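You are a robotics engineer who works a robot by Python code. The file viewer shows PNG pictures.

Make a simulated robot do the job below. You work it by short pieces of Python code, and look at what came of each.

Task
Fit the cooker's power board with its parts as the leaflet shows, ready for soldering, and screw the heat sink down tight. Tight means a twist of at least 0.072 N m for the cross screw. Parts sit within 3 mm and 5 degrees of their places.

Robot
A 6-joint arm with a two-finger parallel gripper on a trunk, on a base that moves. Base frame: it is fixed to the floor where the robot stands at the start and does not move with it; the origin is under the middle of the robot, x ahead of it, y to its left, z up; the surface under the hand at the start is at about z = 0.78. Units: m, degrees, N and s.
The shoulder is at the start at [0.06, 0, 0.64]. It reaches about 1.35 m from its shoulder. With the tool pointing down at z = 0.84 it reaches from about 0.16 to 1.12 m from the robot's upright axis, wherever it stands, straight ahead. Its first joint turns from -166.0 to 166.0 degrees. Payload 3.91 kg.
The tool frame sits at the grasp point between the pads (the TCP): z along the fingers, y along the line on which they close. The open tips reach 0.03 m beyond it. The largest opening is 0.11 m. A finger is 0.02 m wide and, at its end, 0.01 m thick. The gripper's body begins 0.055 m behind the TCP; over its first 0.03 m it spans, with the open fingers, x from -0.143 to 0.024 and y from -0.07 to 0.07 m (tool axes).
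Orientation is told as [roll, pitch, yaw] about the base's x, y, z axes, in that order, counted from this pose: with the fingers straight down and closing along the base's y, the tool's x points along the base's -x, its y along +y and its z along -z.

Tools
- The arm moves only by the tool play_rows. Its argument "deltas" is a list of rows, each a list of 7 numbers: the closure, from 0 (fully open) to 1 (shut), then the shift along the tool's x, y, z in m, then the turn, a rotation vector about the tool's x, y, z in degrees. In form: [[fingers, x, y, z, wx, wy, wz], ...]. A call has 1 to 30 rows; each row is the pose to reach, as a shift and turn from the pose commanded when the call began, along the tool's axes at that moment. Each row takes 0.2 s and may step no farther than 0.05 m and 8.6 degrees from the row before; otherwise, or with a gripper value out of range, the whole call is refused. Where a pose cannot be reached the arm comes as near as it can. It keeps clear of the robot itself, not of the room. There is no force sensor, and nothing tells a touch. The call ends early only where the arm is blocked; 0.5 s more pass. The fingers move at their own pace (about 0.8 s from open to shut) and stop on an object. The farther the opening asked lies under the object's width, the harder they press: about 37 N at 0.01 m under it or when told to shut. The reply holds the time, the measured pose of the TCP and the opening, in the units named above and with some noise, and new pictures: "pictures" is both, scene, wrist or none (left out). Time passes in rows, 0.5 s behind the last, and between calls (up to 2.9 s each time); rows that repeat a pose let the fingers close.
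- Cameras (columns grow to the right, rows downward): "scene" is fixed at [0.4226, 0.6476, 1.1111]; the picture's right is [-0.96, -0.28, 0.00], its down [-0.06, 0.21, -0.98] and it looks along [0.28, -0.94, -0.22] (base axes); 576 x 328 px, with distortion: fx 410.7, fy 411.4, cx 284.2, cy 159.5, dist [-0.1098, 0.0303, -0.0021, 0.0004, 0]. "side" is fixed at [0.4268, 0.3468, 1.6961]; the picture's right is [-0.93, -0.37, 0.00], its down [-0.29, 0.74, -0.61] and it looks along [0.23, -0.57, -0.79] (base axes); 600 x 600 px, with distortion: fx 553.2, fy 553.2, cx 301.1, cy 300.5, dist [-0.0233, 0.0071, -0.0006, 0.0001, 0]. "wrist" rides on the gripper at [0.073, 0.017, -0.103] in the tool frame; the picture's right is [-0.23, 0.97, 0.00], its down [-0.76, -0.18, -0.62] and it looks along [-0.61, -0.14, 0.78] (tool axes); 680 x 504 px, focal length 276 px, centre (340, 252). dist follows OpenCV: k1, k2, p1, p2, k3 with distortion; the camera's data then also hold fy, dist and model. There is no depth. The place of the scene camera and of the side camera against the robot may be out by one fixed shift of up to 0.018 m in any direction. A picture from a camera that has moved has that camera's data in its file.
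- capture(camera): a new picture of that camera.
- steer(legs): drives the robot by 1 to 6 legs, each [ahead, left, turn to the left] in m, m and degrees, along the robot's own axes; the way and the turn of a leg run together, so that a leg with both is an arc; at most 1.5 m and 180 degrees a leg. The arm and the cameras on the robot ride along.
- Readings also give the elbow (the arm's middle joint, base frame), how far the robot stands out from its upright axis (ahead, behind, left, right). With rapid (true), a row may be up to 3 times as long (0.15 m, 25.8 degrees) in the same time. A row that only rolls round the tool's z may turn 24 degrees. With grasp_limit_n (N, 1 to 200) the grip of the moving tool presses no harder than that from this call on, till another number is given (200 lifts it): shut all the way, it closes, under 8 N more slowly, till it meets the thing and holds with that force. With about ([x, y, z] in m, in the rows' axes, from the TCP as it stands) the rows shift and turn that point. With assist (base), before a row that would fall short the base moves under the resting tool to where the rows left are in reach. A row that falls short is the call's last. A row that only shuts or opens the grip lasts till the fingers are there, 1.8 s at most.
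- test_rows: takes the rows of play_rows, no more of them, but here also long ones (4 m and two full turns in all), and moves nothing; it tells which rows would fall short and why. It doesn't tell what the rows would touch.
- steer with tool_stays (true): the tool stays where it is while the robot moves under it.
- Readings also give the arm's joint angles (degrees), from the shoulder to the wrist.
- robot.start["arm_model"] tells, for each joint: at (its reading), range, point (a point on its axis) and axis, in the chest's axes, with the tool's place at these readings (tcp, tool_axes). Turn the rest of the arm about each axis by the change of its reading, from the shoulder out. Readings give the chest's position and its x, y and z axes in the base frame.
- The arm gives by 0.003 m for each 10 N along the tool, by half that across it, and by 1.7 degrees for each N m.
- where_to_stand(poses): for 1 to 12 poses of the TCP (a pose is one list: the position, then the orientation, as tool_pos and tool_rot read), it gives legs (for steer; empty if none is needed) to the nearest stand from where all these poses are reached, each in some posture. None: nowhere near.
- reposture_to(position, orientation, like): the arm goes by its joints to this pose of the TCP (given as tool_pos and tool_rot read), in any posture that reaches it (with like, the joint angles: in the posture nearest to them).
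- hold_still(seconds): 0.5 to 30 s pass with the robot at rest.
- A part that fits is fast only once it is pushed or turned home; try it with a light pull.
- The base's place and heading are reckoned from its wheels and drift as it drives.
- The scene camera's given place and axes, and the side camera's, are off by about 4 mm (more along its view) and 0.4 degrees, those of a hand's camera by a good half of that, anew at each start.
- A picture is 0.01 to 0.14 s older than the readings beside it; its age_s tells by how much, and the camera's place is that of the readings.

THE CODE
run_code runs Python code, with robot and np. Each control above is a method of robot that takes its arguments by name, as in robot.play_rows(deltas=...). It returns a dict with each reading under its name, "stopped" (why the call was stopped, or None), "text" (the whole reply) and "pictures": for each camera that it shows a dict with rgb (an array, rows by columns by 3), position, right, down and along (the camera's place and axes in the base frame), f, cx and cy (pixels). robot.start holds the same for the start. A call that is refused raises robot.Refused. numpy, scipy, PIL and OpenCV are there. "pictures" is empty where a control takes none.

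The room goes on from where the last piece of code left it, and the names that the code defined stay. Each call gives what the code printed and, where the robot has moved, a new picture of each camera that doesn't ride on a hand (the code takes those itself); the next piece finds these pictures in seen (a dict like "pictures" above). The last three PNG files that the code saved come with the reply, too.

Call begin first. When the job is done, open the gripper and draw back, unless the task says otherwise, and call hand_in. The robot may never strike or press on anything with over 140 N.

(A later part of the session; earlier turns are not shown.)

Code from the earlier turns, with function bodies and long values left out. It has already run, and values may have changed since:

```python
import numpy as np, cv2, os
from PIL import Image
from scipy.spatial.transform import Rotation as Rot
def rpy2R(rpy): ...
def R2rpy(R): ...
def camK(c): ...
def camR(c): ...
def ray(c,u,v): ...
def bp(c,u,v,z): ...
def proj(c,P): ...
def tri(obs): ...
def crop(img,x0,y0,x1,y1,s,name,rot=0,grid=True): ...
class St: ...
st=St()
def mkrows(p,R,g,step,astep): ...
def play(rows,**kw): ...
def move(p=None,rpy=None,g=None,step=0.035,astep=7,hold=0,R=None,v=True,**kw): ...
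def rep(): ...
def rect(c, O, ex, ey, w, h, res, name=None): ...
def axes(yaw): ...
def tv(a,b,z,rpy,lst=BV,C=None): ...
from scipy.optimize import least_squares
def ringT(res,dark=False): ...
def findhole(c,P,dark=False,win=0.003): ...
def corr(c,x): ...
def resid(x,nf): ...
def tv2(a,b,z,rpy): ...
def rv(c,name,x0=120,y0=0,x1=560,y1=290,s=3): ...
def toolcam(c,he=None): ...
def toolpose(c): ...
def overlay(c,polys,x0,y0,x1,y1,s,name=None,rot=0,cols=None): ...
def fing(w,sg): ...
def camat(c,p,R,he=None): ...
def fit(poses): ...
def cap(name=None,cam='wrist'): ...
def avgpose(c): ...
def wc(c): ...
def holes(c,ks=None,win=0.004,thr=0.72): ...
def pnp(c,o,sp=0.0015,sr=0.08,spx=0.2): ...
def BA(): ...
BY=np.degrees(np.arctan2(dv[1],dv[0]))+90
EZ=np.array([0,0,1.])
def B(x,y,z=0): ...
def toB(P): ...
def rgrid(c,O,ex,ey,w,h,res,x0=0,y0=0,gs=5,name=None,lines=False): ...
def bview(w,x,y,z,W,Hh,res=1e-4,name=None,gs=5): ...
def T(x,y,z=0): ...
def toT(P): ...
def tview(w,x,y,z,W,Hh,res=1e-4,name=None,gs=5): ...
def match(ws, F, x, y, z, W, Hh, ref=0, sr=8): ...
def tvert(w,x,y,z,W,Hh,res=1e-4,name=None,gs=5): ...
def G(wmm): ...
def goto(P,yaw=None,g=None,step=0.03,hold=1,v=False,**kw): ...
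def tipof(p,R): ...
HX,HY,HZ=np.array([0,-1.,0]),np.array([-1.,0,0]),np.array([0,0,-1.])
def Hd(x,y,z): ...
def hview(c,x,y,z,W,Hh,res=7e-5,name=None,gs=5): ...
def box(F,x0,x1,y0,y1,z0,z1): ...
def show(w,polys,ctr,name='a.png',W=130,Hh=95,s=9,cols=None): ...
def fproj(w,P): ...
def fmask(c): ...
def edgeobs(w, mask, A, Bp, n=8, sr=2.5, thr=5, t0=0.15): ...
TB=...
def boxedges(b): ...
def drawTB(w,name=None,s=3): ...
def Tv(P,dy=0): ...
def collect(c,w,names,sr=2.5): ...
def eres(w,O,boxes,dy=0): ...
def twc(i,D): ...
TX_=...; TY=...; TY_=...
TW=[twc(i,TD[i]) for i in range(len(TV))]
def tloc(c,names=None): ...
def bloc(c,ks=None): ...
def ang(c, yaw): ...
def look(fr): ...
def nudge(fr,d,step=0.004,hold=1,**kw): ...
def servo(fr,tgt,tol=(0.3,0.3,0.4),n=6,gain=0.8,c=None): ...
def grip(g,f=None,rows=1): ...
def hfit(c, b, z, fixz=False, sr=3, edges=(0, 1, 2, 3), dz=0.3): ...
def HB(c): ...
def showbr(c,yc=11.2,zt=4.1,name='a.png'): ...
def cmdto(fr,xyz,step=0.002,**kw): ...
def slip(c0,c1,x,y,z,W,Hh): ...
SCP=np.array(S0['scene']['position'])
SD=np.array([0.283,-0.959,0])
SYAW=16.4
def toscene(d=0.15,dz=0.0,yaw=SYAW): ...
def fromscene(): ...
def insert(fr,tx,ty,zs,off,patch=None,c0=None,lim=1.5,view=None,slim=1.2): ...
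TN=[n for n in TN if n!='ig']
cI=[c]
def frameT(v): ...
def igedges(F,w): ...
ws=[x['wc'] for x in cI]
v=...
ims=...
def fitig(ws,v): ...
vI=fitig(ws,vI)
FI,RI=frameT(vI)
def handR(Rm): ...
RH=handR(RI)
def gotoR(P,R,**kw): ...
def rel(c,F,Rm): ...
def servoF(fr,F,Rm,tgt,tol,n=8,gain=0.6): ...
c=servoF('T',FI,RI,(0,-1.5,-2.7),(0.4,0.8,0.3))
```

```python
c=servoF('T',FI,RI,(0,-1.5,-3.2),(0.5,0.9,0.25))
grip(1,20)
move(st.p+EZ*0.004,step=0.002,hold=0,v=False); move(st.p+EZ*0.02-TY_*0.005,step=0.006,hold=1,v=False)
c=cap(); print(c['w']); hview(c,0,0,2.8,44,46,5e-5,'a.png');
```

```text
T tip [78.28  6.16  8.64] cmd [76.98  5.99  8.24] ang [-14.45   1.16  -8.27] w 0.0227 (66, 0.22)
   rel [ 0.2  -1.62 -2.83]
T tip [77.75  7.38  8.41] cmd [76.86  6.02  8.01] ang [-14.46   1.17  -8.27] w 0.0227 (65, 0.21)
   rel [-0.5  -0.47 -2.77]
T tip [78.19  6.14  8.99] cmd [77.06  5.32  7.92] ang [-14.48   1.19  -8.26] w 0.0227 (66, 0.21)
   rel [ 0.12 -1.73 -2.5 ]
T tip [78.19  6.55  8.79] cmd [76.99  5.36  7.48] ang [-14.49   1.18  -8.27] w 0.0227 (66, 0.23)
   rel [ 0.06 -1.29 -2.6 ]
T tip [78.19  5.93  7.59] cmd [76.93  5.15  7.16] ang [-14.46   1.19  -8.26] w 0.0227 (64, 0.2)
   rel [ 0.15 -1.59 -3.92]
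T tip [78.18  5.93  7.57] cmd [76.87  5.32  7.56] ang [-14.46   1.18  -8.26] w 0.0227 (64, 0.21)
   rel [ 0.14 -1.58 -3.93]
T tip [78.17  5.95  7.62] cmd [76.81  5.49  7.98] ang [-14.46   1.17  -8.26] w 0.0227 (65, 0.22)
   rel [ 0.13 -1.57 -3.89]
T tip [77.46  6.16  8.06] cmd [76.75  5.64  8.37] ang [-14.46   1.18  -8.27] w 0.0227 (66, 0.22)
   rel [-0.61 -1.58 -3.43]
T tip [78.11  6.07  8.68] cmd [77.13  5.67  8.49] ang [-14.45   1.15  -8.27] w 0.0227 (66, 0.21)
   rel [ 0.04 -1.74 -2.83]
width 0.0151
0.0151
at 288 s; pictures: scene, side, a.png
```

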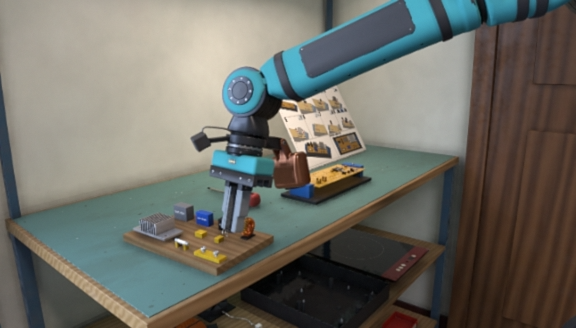

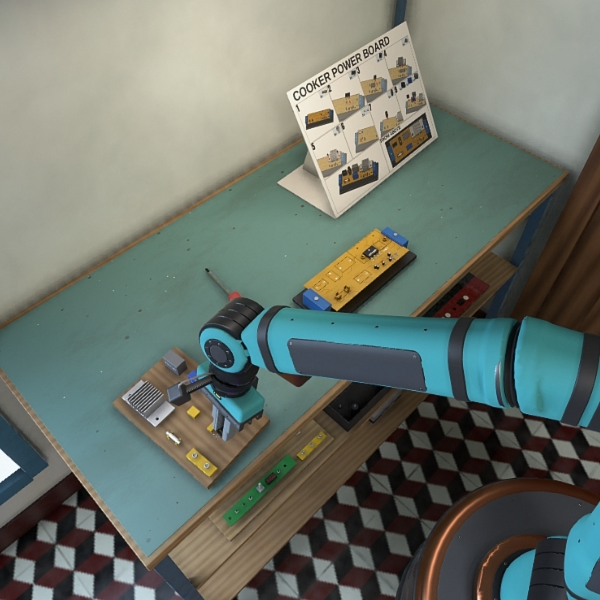

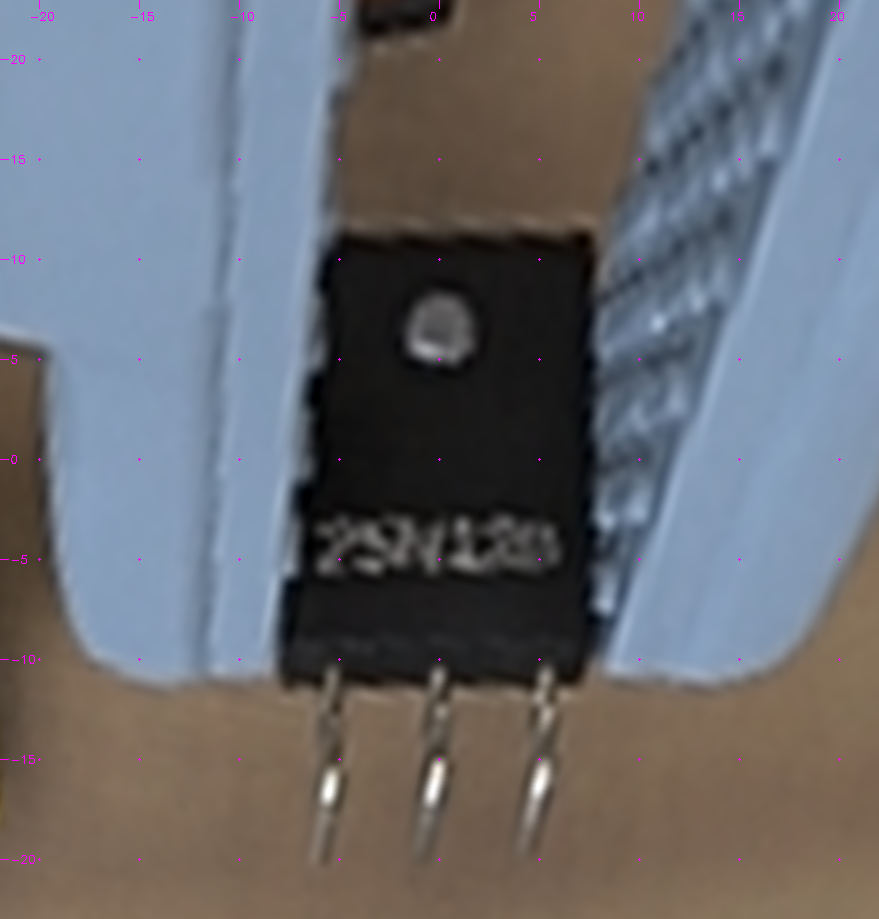

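```python
move(st.p+EZ*0.06,step=0.015,v=False); goto(tipof(st.p,st.R)+[0,0,0.06],TY,step=0.02)
toscene(0.15,-0.02)
def scam(s,c,d):
    # scene camera expressed in the tool frame, shifted by d
    p,R=avgpose(c); w=dict(s); w['position']=R.T@(np.array(s['position'])+d-p)
    for k in ('right','down','along'): w[k]=R.T@np.array(s[k])
    return w
SOFF=np.array([-0.003,0.0,-0.0155])
def sideview(name='a.png',W=50,Hh=36,z=-5,x=0,res=4e-5):
    c=cap(); s=cap(cam='scene'); w=scam(s,c,SOFF); st.sv=(s,c)
    return rgrid(w,Hd(x,0,z),-HY,HZ,W*1e-3,Hh*1e-3,res,0,z,5,name)
sideview();
```

```text
at 301 s; pictures: scene, side, a.png
```

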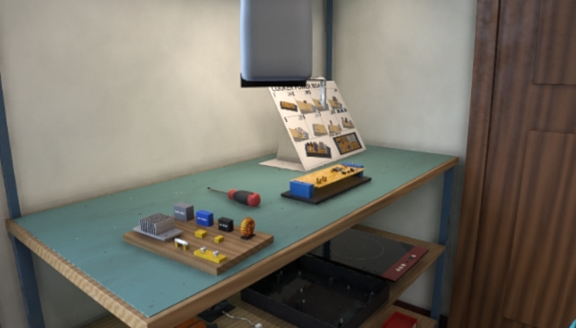

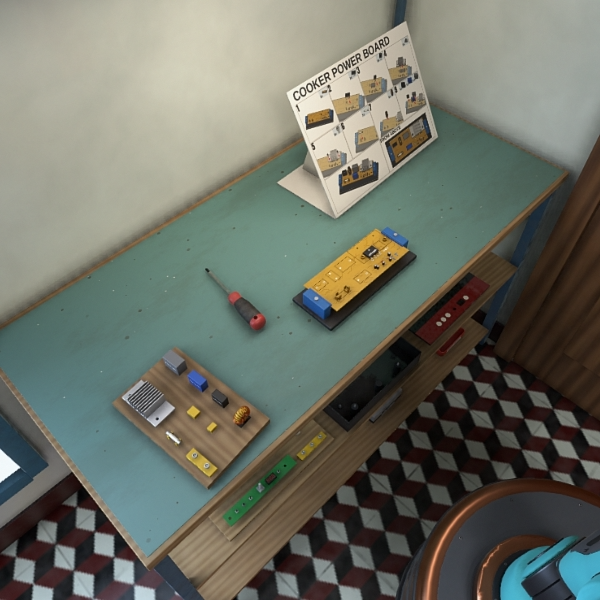

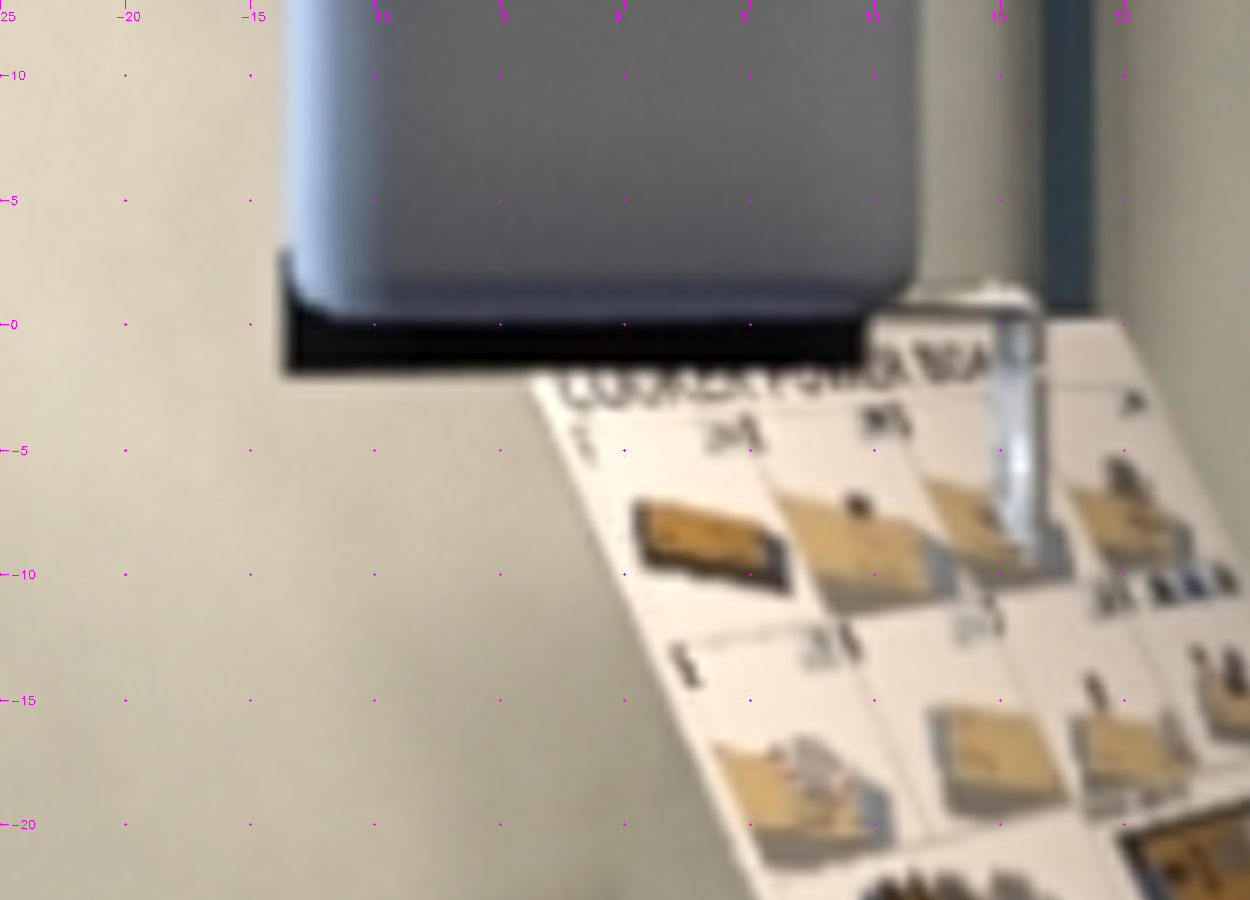

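```python
SOFF=SOFF+SD*0.0085+np.array([0.96,0.283,0])*-0.0008
fromscene(); goto(B(90,8.4,120),BY,step=0.04); goto(B(90,8.4,40),step=0.02); goto(B(90,8.4,14),step=0.005)
BK=['k1','k2','c1','c2','g1','g2','b1','b2','p1','p2']
def getoff(fr,tx,ty,zs,off0=np.zeros(3)):
    offs=[]; off=np.array(off0,float)
    for z in zs:
        cm=np.array([tx,ty,z])-off; cmdto(fr,cm); c=look(fr); offs.append(c['tip']-cm); off=np.mean(offs,0)
    print('off',off); return off,c
off,c=getoff('B',90.25,8.4,(14,13,12,11.2,10.4),(0.3,-0.3,1))
c0=c; bview(c['wc'],90,2,0,50,36,5e-5,'a.png');
```

```text
B tip [90.01  8.34 14.07] cmd [89.95  8.7  13.  ] ang [-0.01 -0.08 -0.06] w 0.0151 (8, np.float64(0.09))
B tip [91.14  8.69 12.56] cmd [90.19  8.76 11.93] ang [-0.03 -0.09 -0.08] w 0.0151 (8, np.float64(0.07))
B tip [89.9   8.55 12.06] cmd [89.75  8.62 11.15] ang [-0.06 -0.09 -0.04] w 0.0151 (8, np.float64(0.07))
B tip [90.23  8.19 11.48] cmd [89.86  8.57 10.33] ang [-0.06 -0.09 -0.08] w 0.0151 (8, np.float64(0.08))
B tip [90.23  8.25 11.43] cmd [89.87  8.62  9.46] ang [-0.06 -0.08 -0.07] w 0.0151 (8, np.float64(0.09))
off [ 0.38   -0.2498  1.1484]
at 319 s; pictures: scene, side, a.png
```

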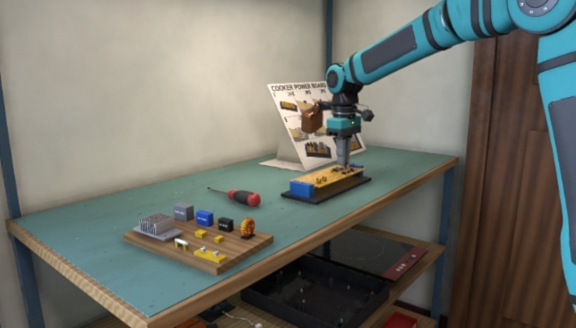

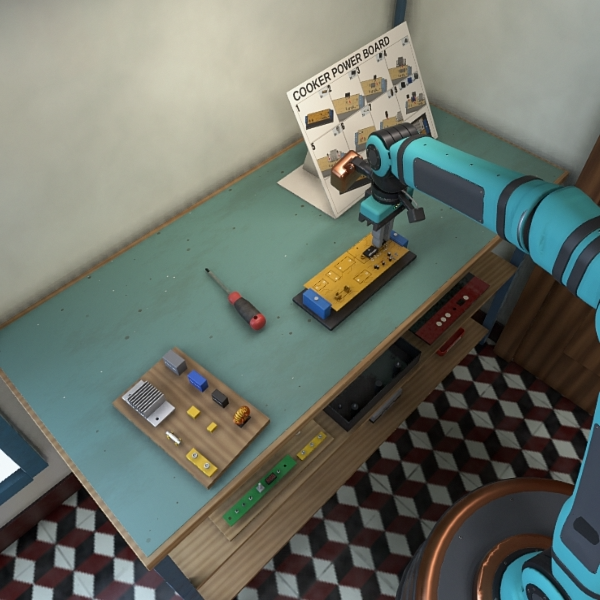

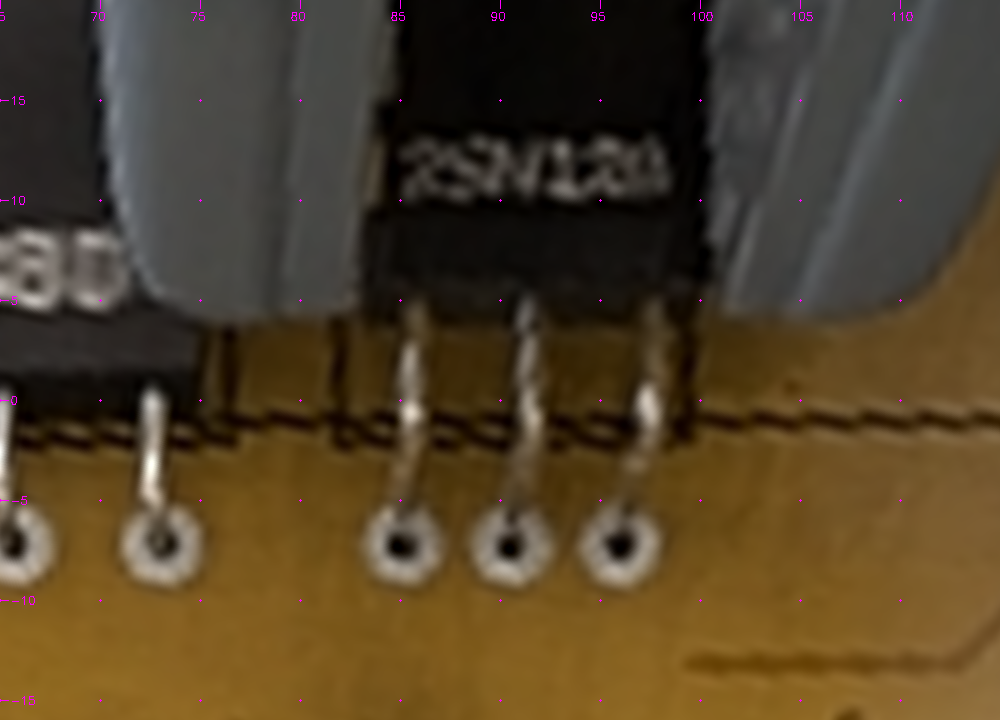

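```python
off[2]=1.0
c=insert('B',90.3,8.35,(9.6,8.4,7.3,6.3,5.3),off,(1,1,2.8,11,15),c0,lim=2.0,view=(90,0,0,50,22,8e-5))
```

```text
B tip [89.88  8.68  9.89] cmd [89.92  8.6   8.6 ] ang [-0.01 -0.1  -0.08] w 0.0151 (8, np.float64(0.06))
   slip [ 0.02 -0.02  0.99]
B tip [90.43  8.23  8.6 ] cmd [89.92  8.6   7.4 ] ang [-0.06 -0.16 -0.06] w 0.0151 (8, np.float64(0.08))
   slip [ 0.02 -0.02  0.99]
B tip [90.31  8.38  7.29] cmd [89.92  8.6   6.3 ] ang [-0.13 -0.12 -0.04] w 0.0151 (8, np.float64(0.08))
   slip [ 0.02 -0.02  0.99]
B tip [90.32  8.19  7.11] cmd [89.92  8.6   5.3 ] ang [ 0.16 -0.19 -0.06] w 0.0151 (8, np.float64(0.07))
   slip [ 0.02 -0.02  0.99]
B tip [90.26  8.25  6.46] cmd [89.92  8.6   4.3 ] ang [ 0.01 -0.3  -0.01] w 0.0151 (8, np.float64(0.1))
   slip [ 0.02 -0.02  0.99]
at 324 s; pictures: scene, side, a.png
```

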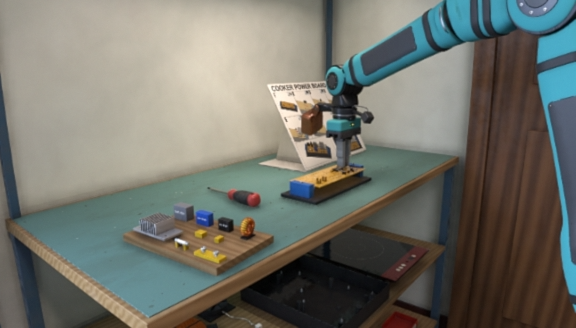

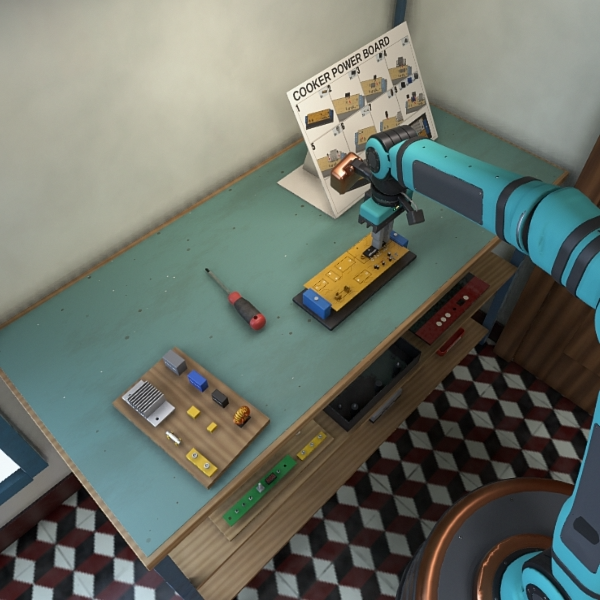

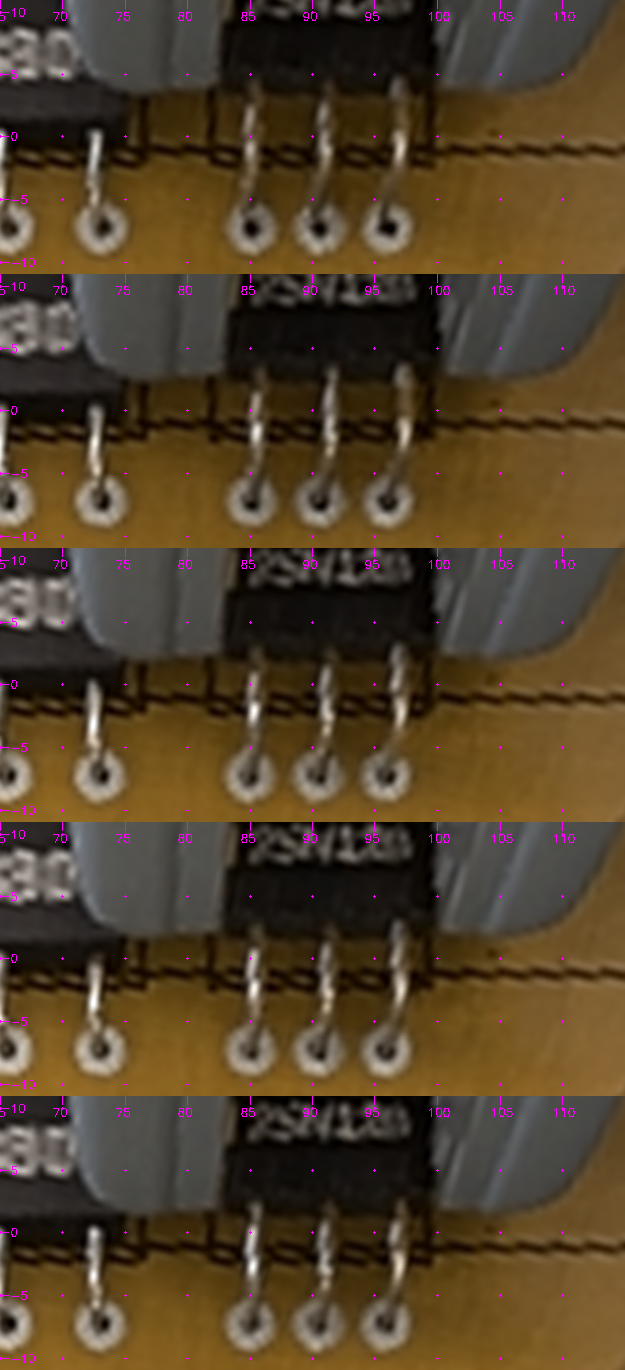

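```python
for z in (4.3,3.4,2.6,1.9):
    c=insert('B',90.3,8.35,(z,),off,(1,1,2.8,11,15),c0,lim=4.0,view=(90,0,0,50,22,5e-5))
    if c['tip'][2]<5.35: break
```

```text
B tip [90.38  8.28  5.69] cmd [89.92  8.6   3.3 ] ang [-0.   -0.09 -0.07] w 0.0151 (8, np.float64(0.07))
   slip [ 0.02 -0.02  0.99]
B tip [90.35  8.27  5.09] cmd [89.92  8.6   2.4 ] ang [-0.13 -0.13 -0.1 ] w 0.0151 (8, np.float64(0.1))
   slip [ 0.02 -0.02  0.99]
at 326 s; pictures: scene, side, a.png
```

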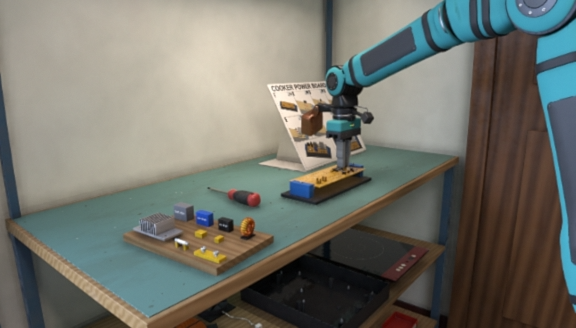

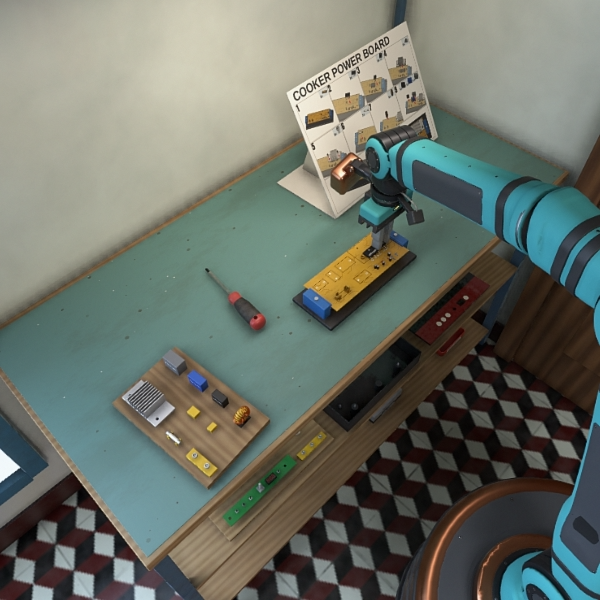

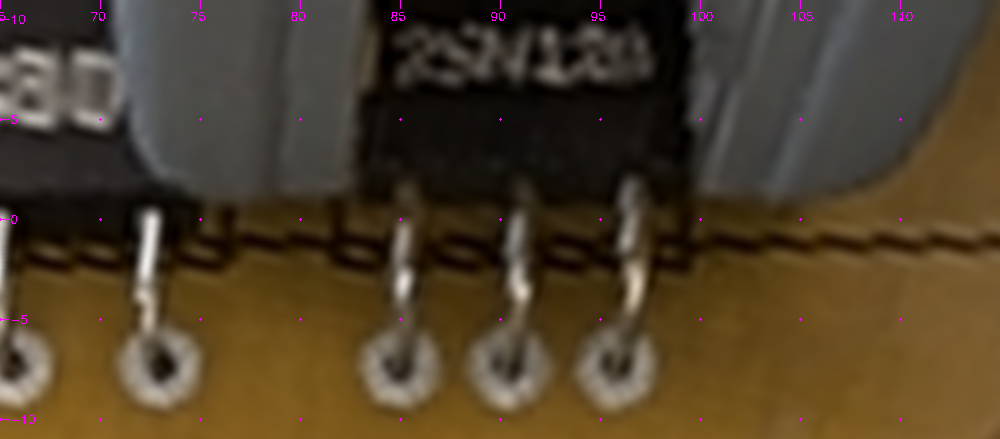

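```python
cmdto('B',(89.95,8.55,4.5)); grip(G(21)); cmdto('B',(89.95,8.55,12),step=0.003); goto(B(90,8,30),g=G(60),step=0.008)
c=look('B'); show(c['wc'],box(B,82.6,98.4,-1.2,19.7,0,4.8)+box(B,45.6,75.6,-1.2,18.8,0,4.6),B(80,5,0),'a.png');
```

```text
width 0.021
B tip [89.78  8.3  31.08] cmd [90.  8. 30.] ang [ 0.05  0.15 -0.  ] w 0.0601 (9, np.float64(0.06))
at 330 s; pictures: scene, side, a.png
```

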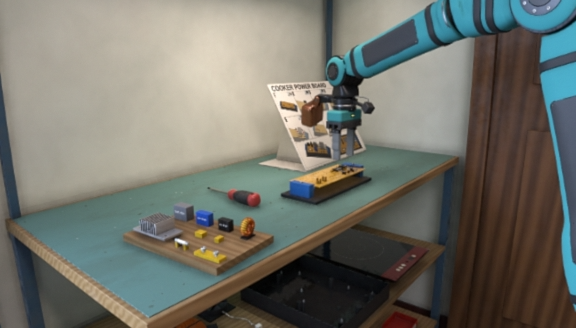

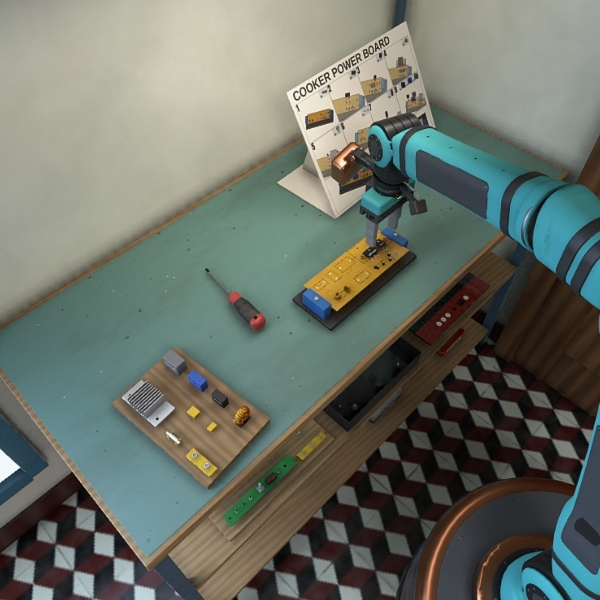

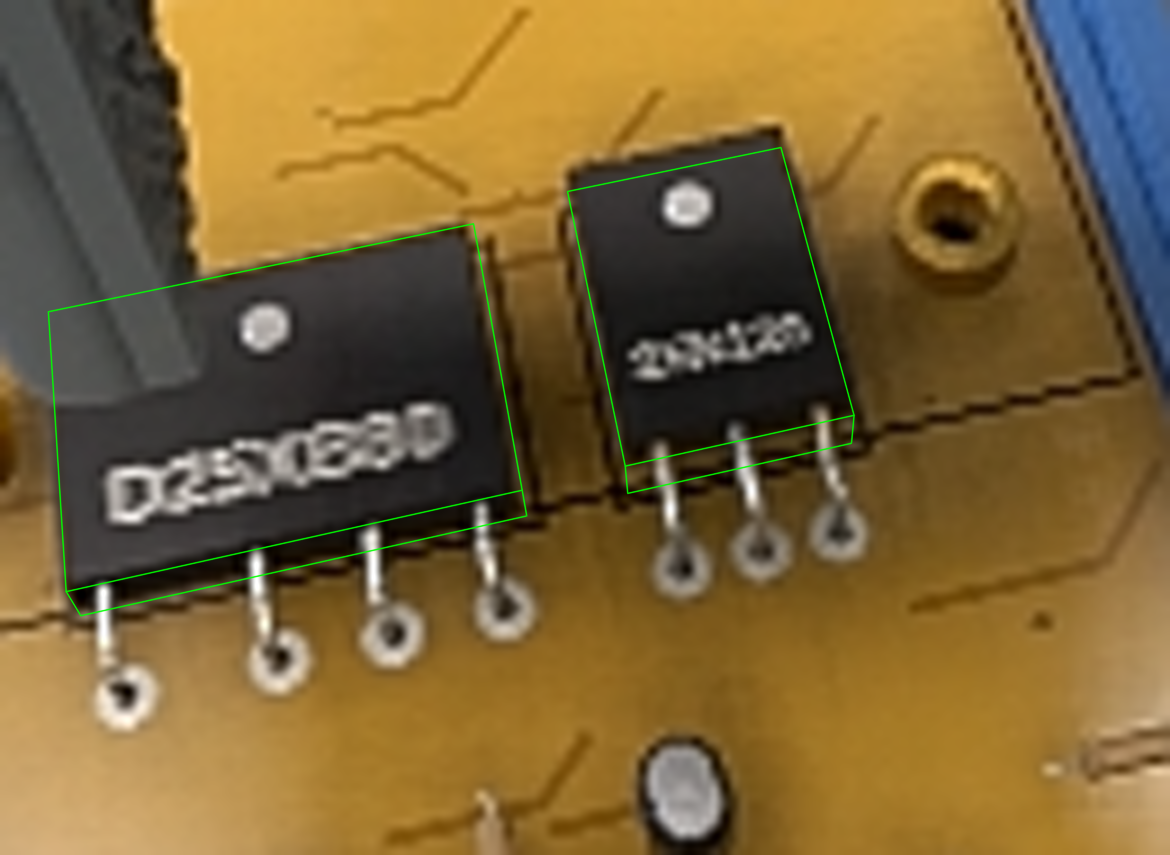

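```python
def press(x,y,ztop,zend,over=4.0,off=np.array([0.38,-0.25,1.0]),stp=1.3):
    cmdto('B',np.array([x,y,ztop+8])-off,step=0.008); cmdto('B',np.array([x,y,ztop+1])-off,step=0.003)
    z=ztop+1
    while z>zend-over:
        z=max(z-stp,zend-over); cmdto('B',np.array([x,y,z])-off); c=look('B')
    cmdto('B',np.array([x,y,zend+6])-off,step=0.003); return c
goto(B(90,2,25),g=1,step=0.005,hold=5)
c=press(90.5,2,7.9,4.8)
cmdto('B',(60.5,3,14),step=0.01)
c=press(60.5,3,4.8,4.6,stp=2)
goto(B(75,8,30),g=G(80),step=0.008,hold=4)
c=look('B'); show(c['wc'],box(B,82.6,98.4,-1.2,19.7,0,4.8)+box(B,45.6,75.6,-1.2,18.8,0,4.6),B(75,5,0),'a.png');
```

```text
B tip [90.83  2.17  7.78] cmd [90.12  2.25  6.6 ] ang [ 0.   -0.08 -0.03] w 0.0 (8, np.float64(0.07))
B tip [90.91  2.3   7.8 ] cmd [90.12  2.25  5.3 ] ang [ 0.04 -0.06 -0.02] w 0.0 (8, np.float64(0.07))
B tip [90.82  2.05  6.11] cmd [90.12  2.25  4.  ] ang [ 0.08 -0.14 -0.01] w 0.0 (8, np.float64(0.09))
B tip [90.91  1.98  5.42] cmd [90.12  2.25  2.7 ] ang [ 0.03 -0.22 -0.05] w 0.0 (8, np.float64(0.07))
B tip [90.78  1.95  4.41] cmd [90.12  2.25  1.4 ] ang [-0.13 -0.14 -0.05] w 0.0 (8, np.float64(0.06))
B tip [90.77  1.92  4.04] cmd [90.12  2.25  0.1 ] ang [-0.11 -0.14 -0.03] w 0.0 (8, np.float64(0.05))
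B tip [90.78  1.94  4.08] cmd [90.12  2.25 -0.2 ] ang [-0.11 -0.14 -0.02] w 0.0 (8, np.float64(0.08))
B tip [59.67  3.15  4.71] cmd [60.12  3.25  2.8 ] ang [ 0.07 -0.03 -0.02] w 0.0 (9, np.float64(0.09))
B tip [59.71  2.96  4.29] cmd [60.12  3.25  0.8 ] ang [ 0.06 -0.02 -0.04] w 0.0 (9, np.float64(0.07))
B tip [59.74  2.99  4.27] cmd [60.12  3.25 -0.4 ] ang [ 0.06 -0.01 -0.04] w 0.0 (9, np.float64(0.07))
B tip [75.81  8.05 30.23] cmd [75.  8. 30.] ang [-0.11 -0.08  0.  ] w 0.0792 (9, np.float64(0.07))
at 351 s; pictures: scene, side, a.png
```

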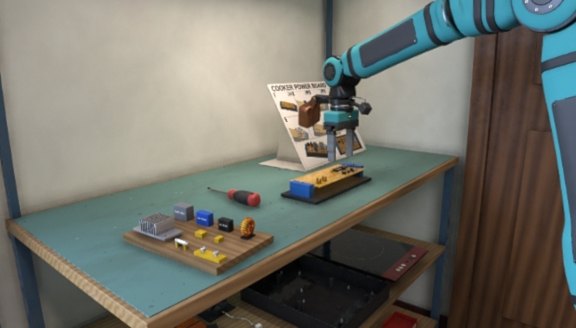

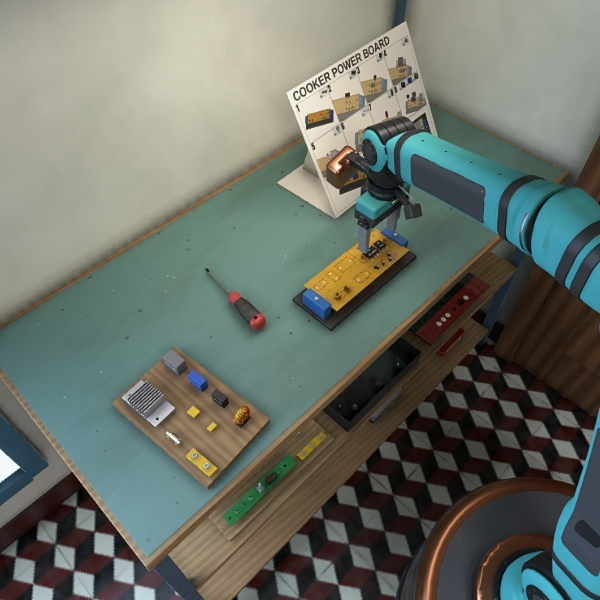

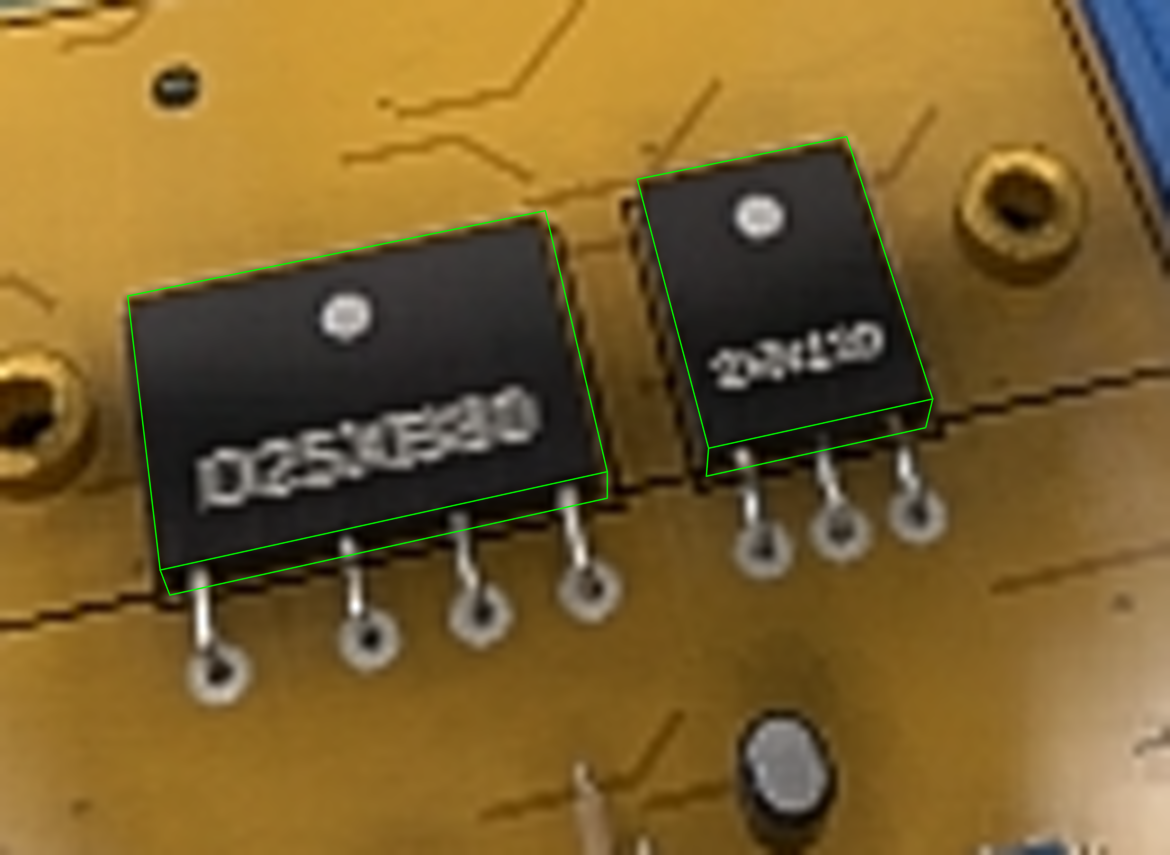

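```python
Image.fromarray(np.vstack([np.hstack([tview(TW[i],x,-48,12.7,22,22,6e-5) for i in (1,2,3,4)]) for x in (-107,-35)])).save('a.png')
tvert(TW[4],-71,-61.4,22,100,40,8e-5,'b.png')
goto(B(75,8,100)); goto(T(-71.4,-38,110),TY,g=G(62)); goto(T(-71.4,-38,60),step=0.012,hold=2)
c=look('T'); tview(c['wc'],-71,-38,34.7,100,70,8e-5,'c.png');
```

```text
T tip [-71.14 -36.86  60.22] cmd [-71.4 -38.   60. ] ang [ 0.21 -0.01  0.02] w 0.0622 (73, 0.04)
at 359 s; pictures: scene, side, a.png, b.png, c.png
```

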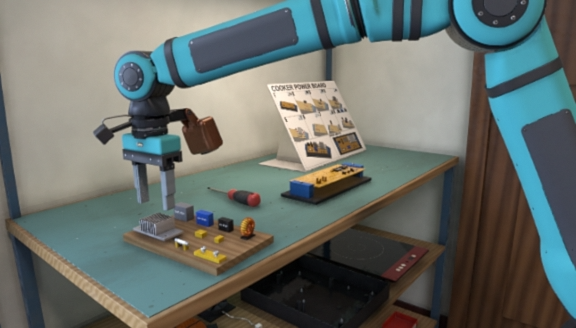

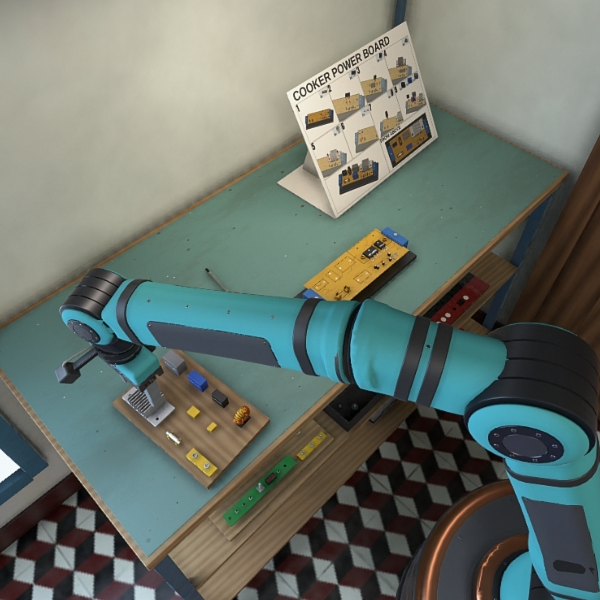

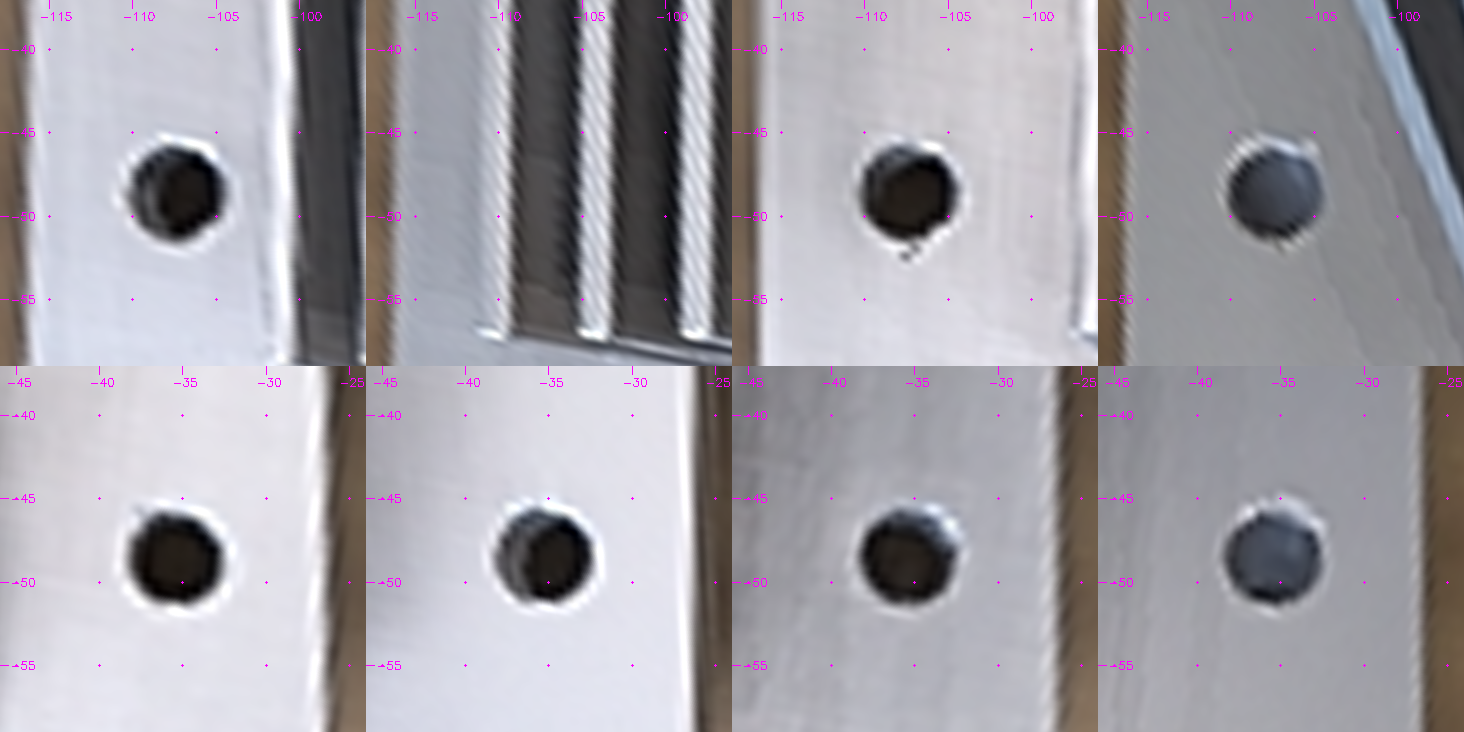

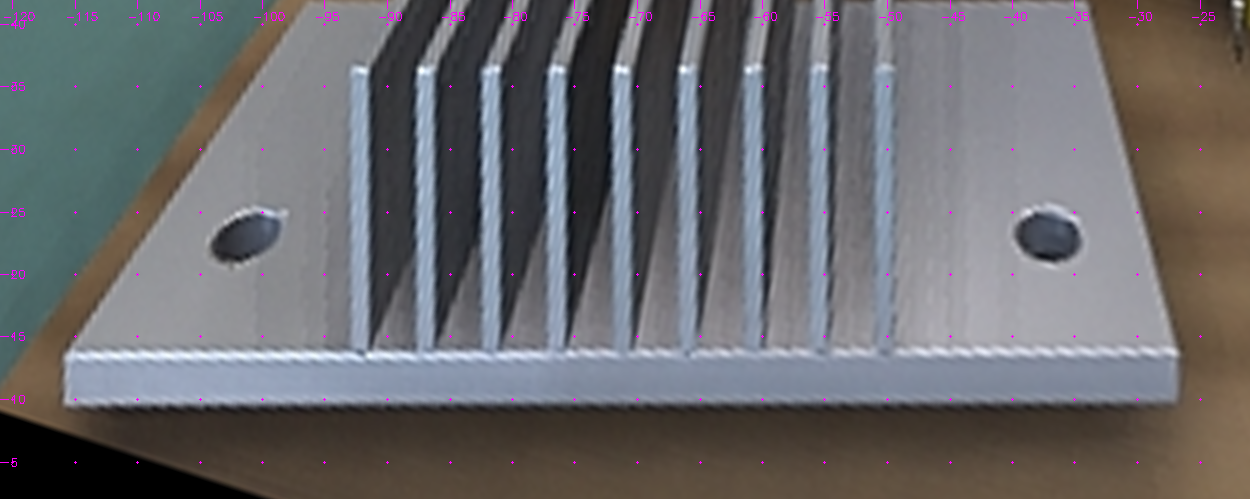

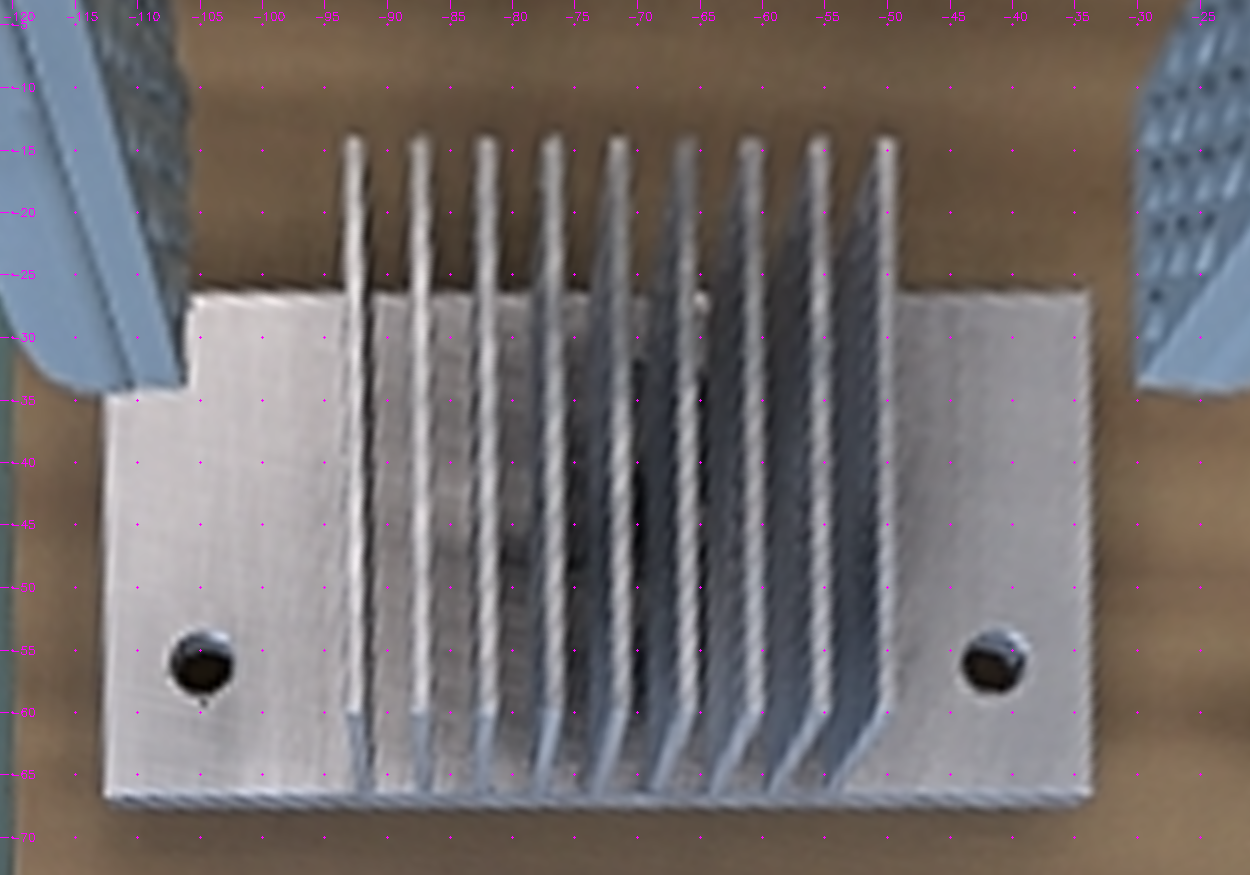

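```python
goto(T(-71.9,-38.7,40),step=0.005); goto(T(-71.9,-38.7,22),step=0.004)
c=servo('T',(-71.6,-37.7,17.5),tol=(0.4,0.7,0.7),gain=0.6)
cpre=c
ok=np.abs(eres(c['wc'],[o for o in collect(c,c['wc'],['hs'])],TB)); print(len(ok),np.median(ok))
if np.median(ok)<0.5:
    grip(1,25); c=look('T'); chs=c
    nudge('T',(0,0,6),step=0.0015); c=look('T'); nudge('T',(0,0,14),step=0.003); nudge('T',(0,0,25),step=0.008)
    c=cap(); print(c['w']); hview(c,0,0,12.7-chs['tip'][2],110,70,8e-5,'a.png')
```

```text
T tip [-71.08 -37.41  22.89] cmd [-71.9 -38.7  22. ] ang [ 0.19 -0.03 -0.03] w 0.0622 (36, 0.07)
T tip [-71.4  -37.86  17.35] cmd [-72.21 -38.87  16.61] ang [ 0.23 -0.03 -0.03] w 0.0622 (32, 0.1)
9 0.11107534029325067
width 0.0433
T tip [-71.46 -38.32  17.55] cmd [-72.21 -38.87  16.61] ang [ 0.19 -0.07 -0.01] w 0.0433 (38, 0.08)
T tip [-72.89 -37.87  19.73] cmd [-72.21 -38.87  22.61] ang [ 0.5  -1.22  0.01] w 0.0433 (33, 0.18)
0.0433
at 371 s; pictures: scene, side, a.png
```

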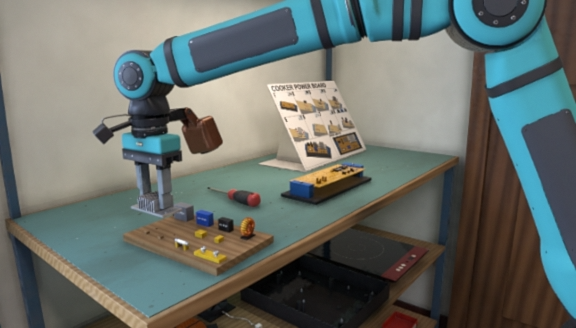

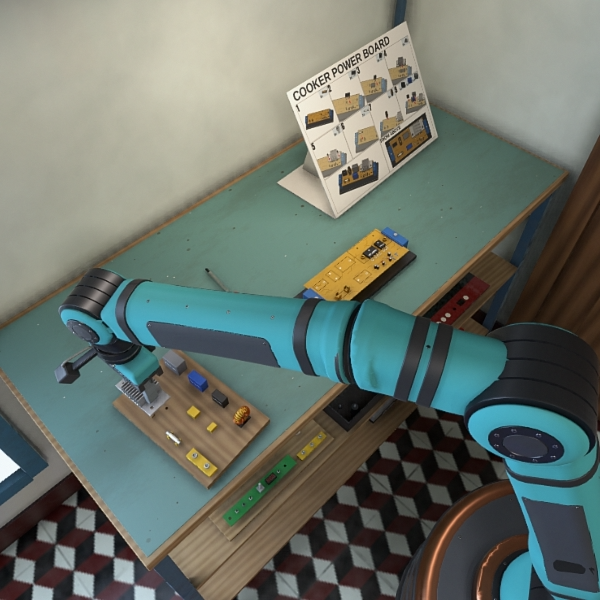

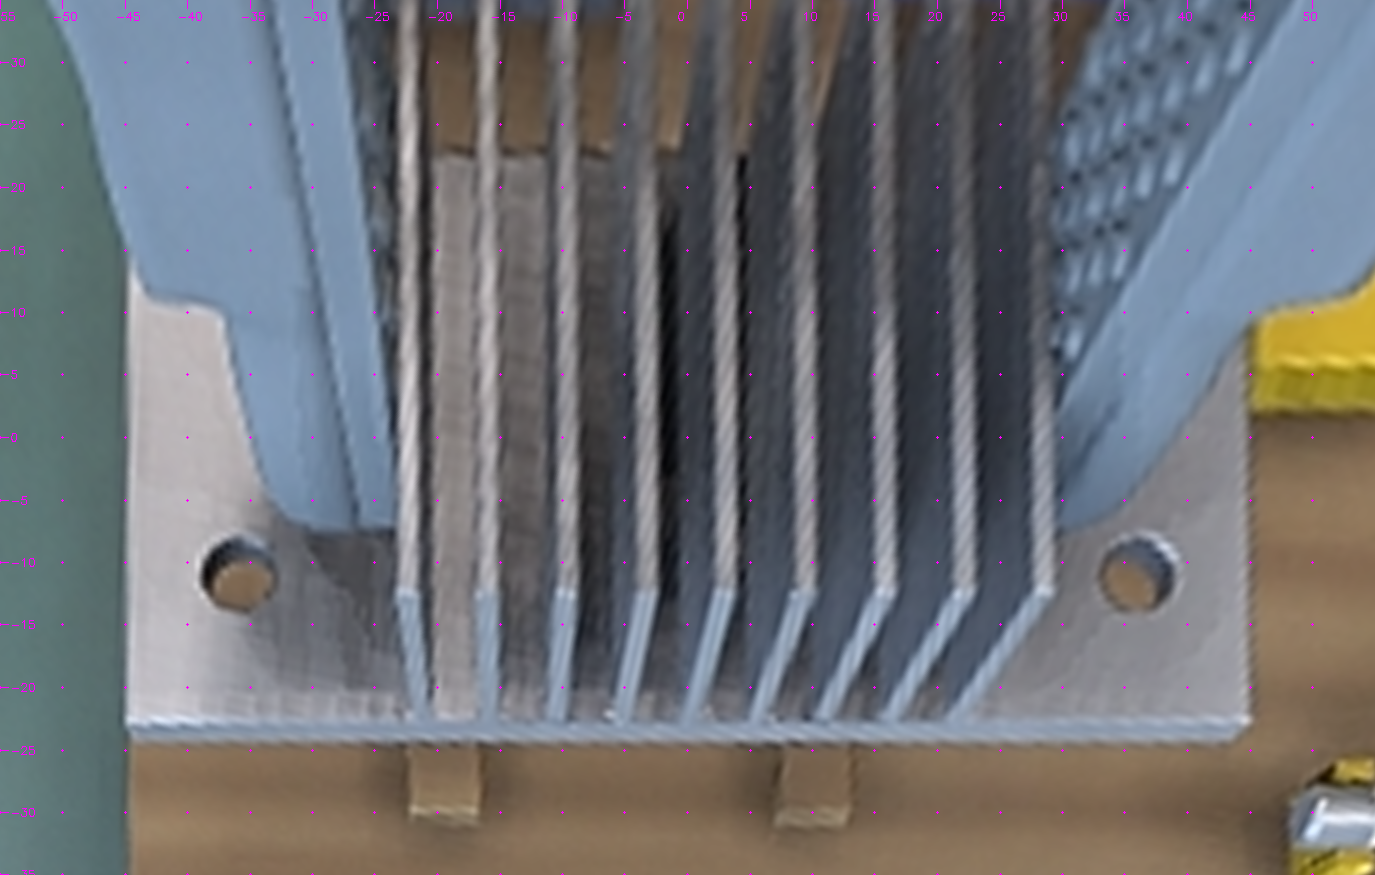

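```python
TN=[n for n in TN if n!='hs']
goto(T(-40,-10,90),step=0.015,hold=2); c=look('T'); drawTB(c['wc'],'c.png')
toscene(0.2,-0.008)
sideview('a.png',W=70,Hh=50,z=-5,res=6e-5)
goto(SCP+SD*0.2+[0,0,-0.008],SYAW-90,hold=2)
c=cap(); s=cap(cam='scene'); rgrid(scam(s,c,SOFF),Hd(0,15,-5),HX,HZ,0.11,0.05,8e-5,0,-5,5,'b.png');
```

```text
T tip [-38.83  -8.88  90.94] cmd [-40. -10.  90.] ang [ 0.22 -0.06 -0.03] w 0.0433 (46, 0.07)
at 388 s; pictures: scene, side, c.png, a.png, b.png
```

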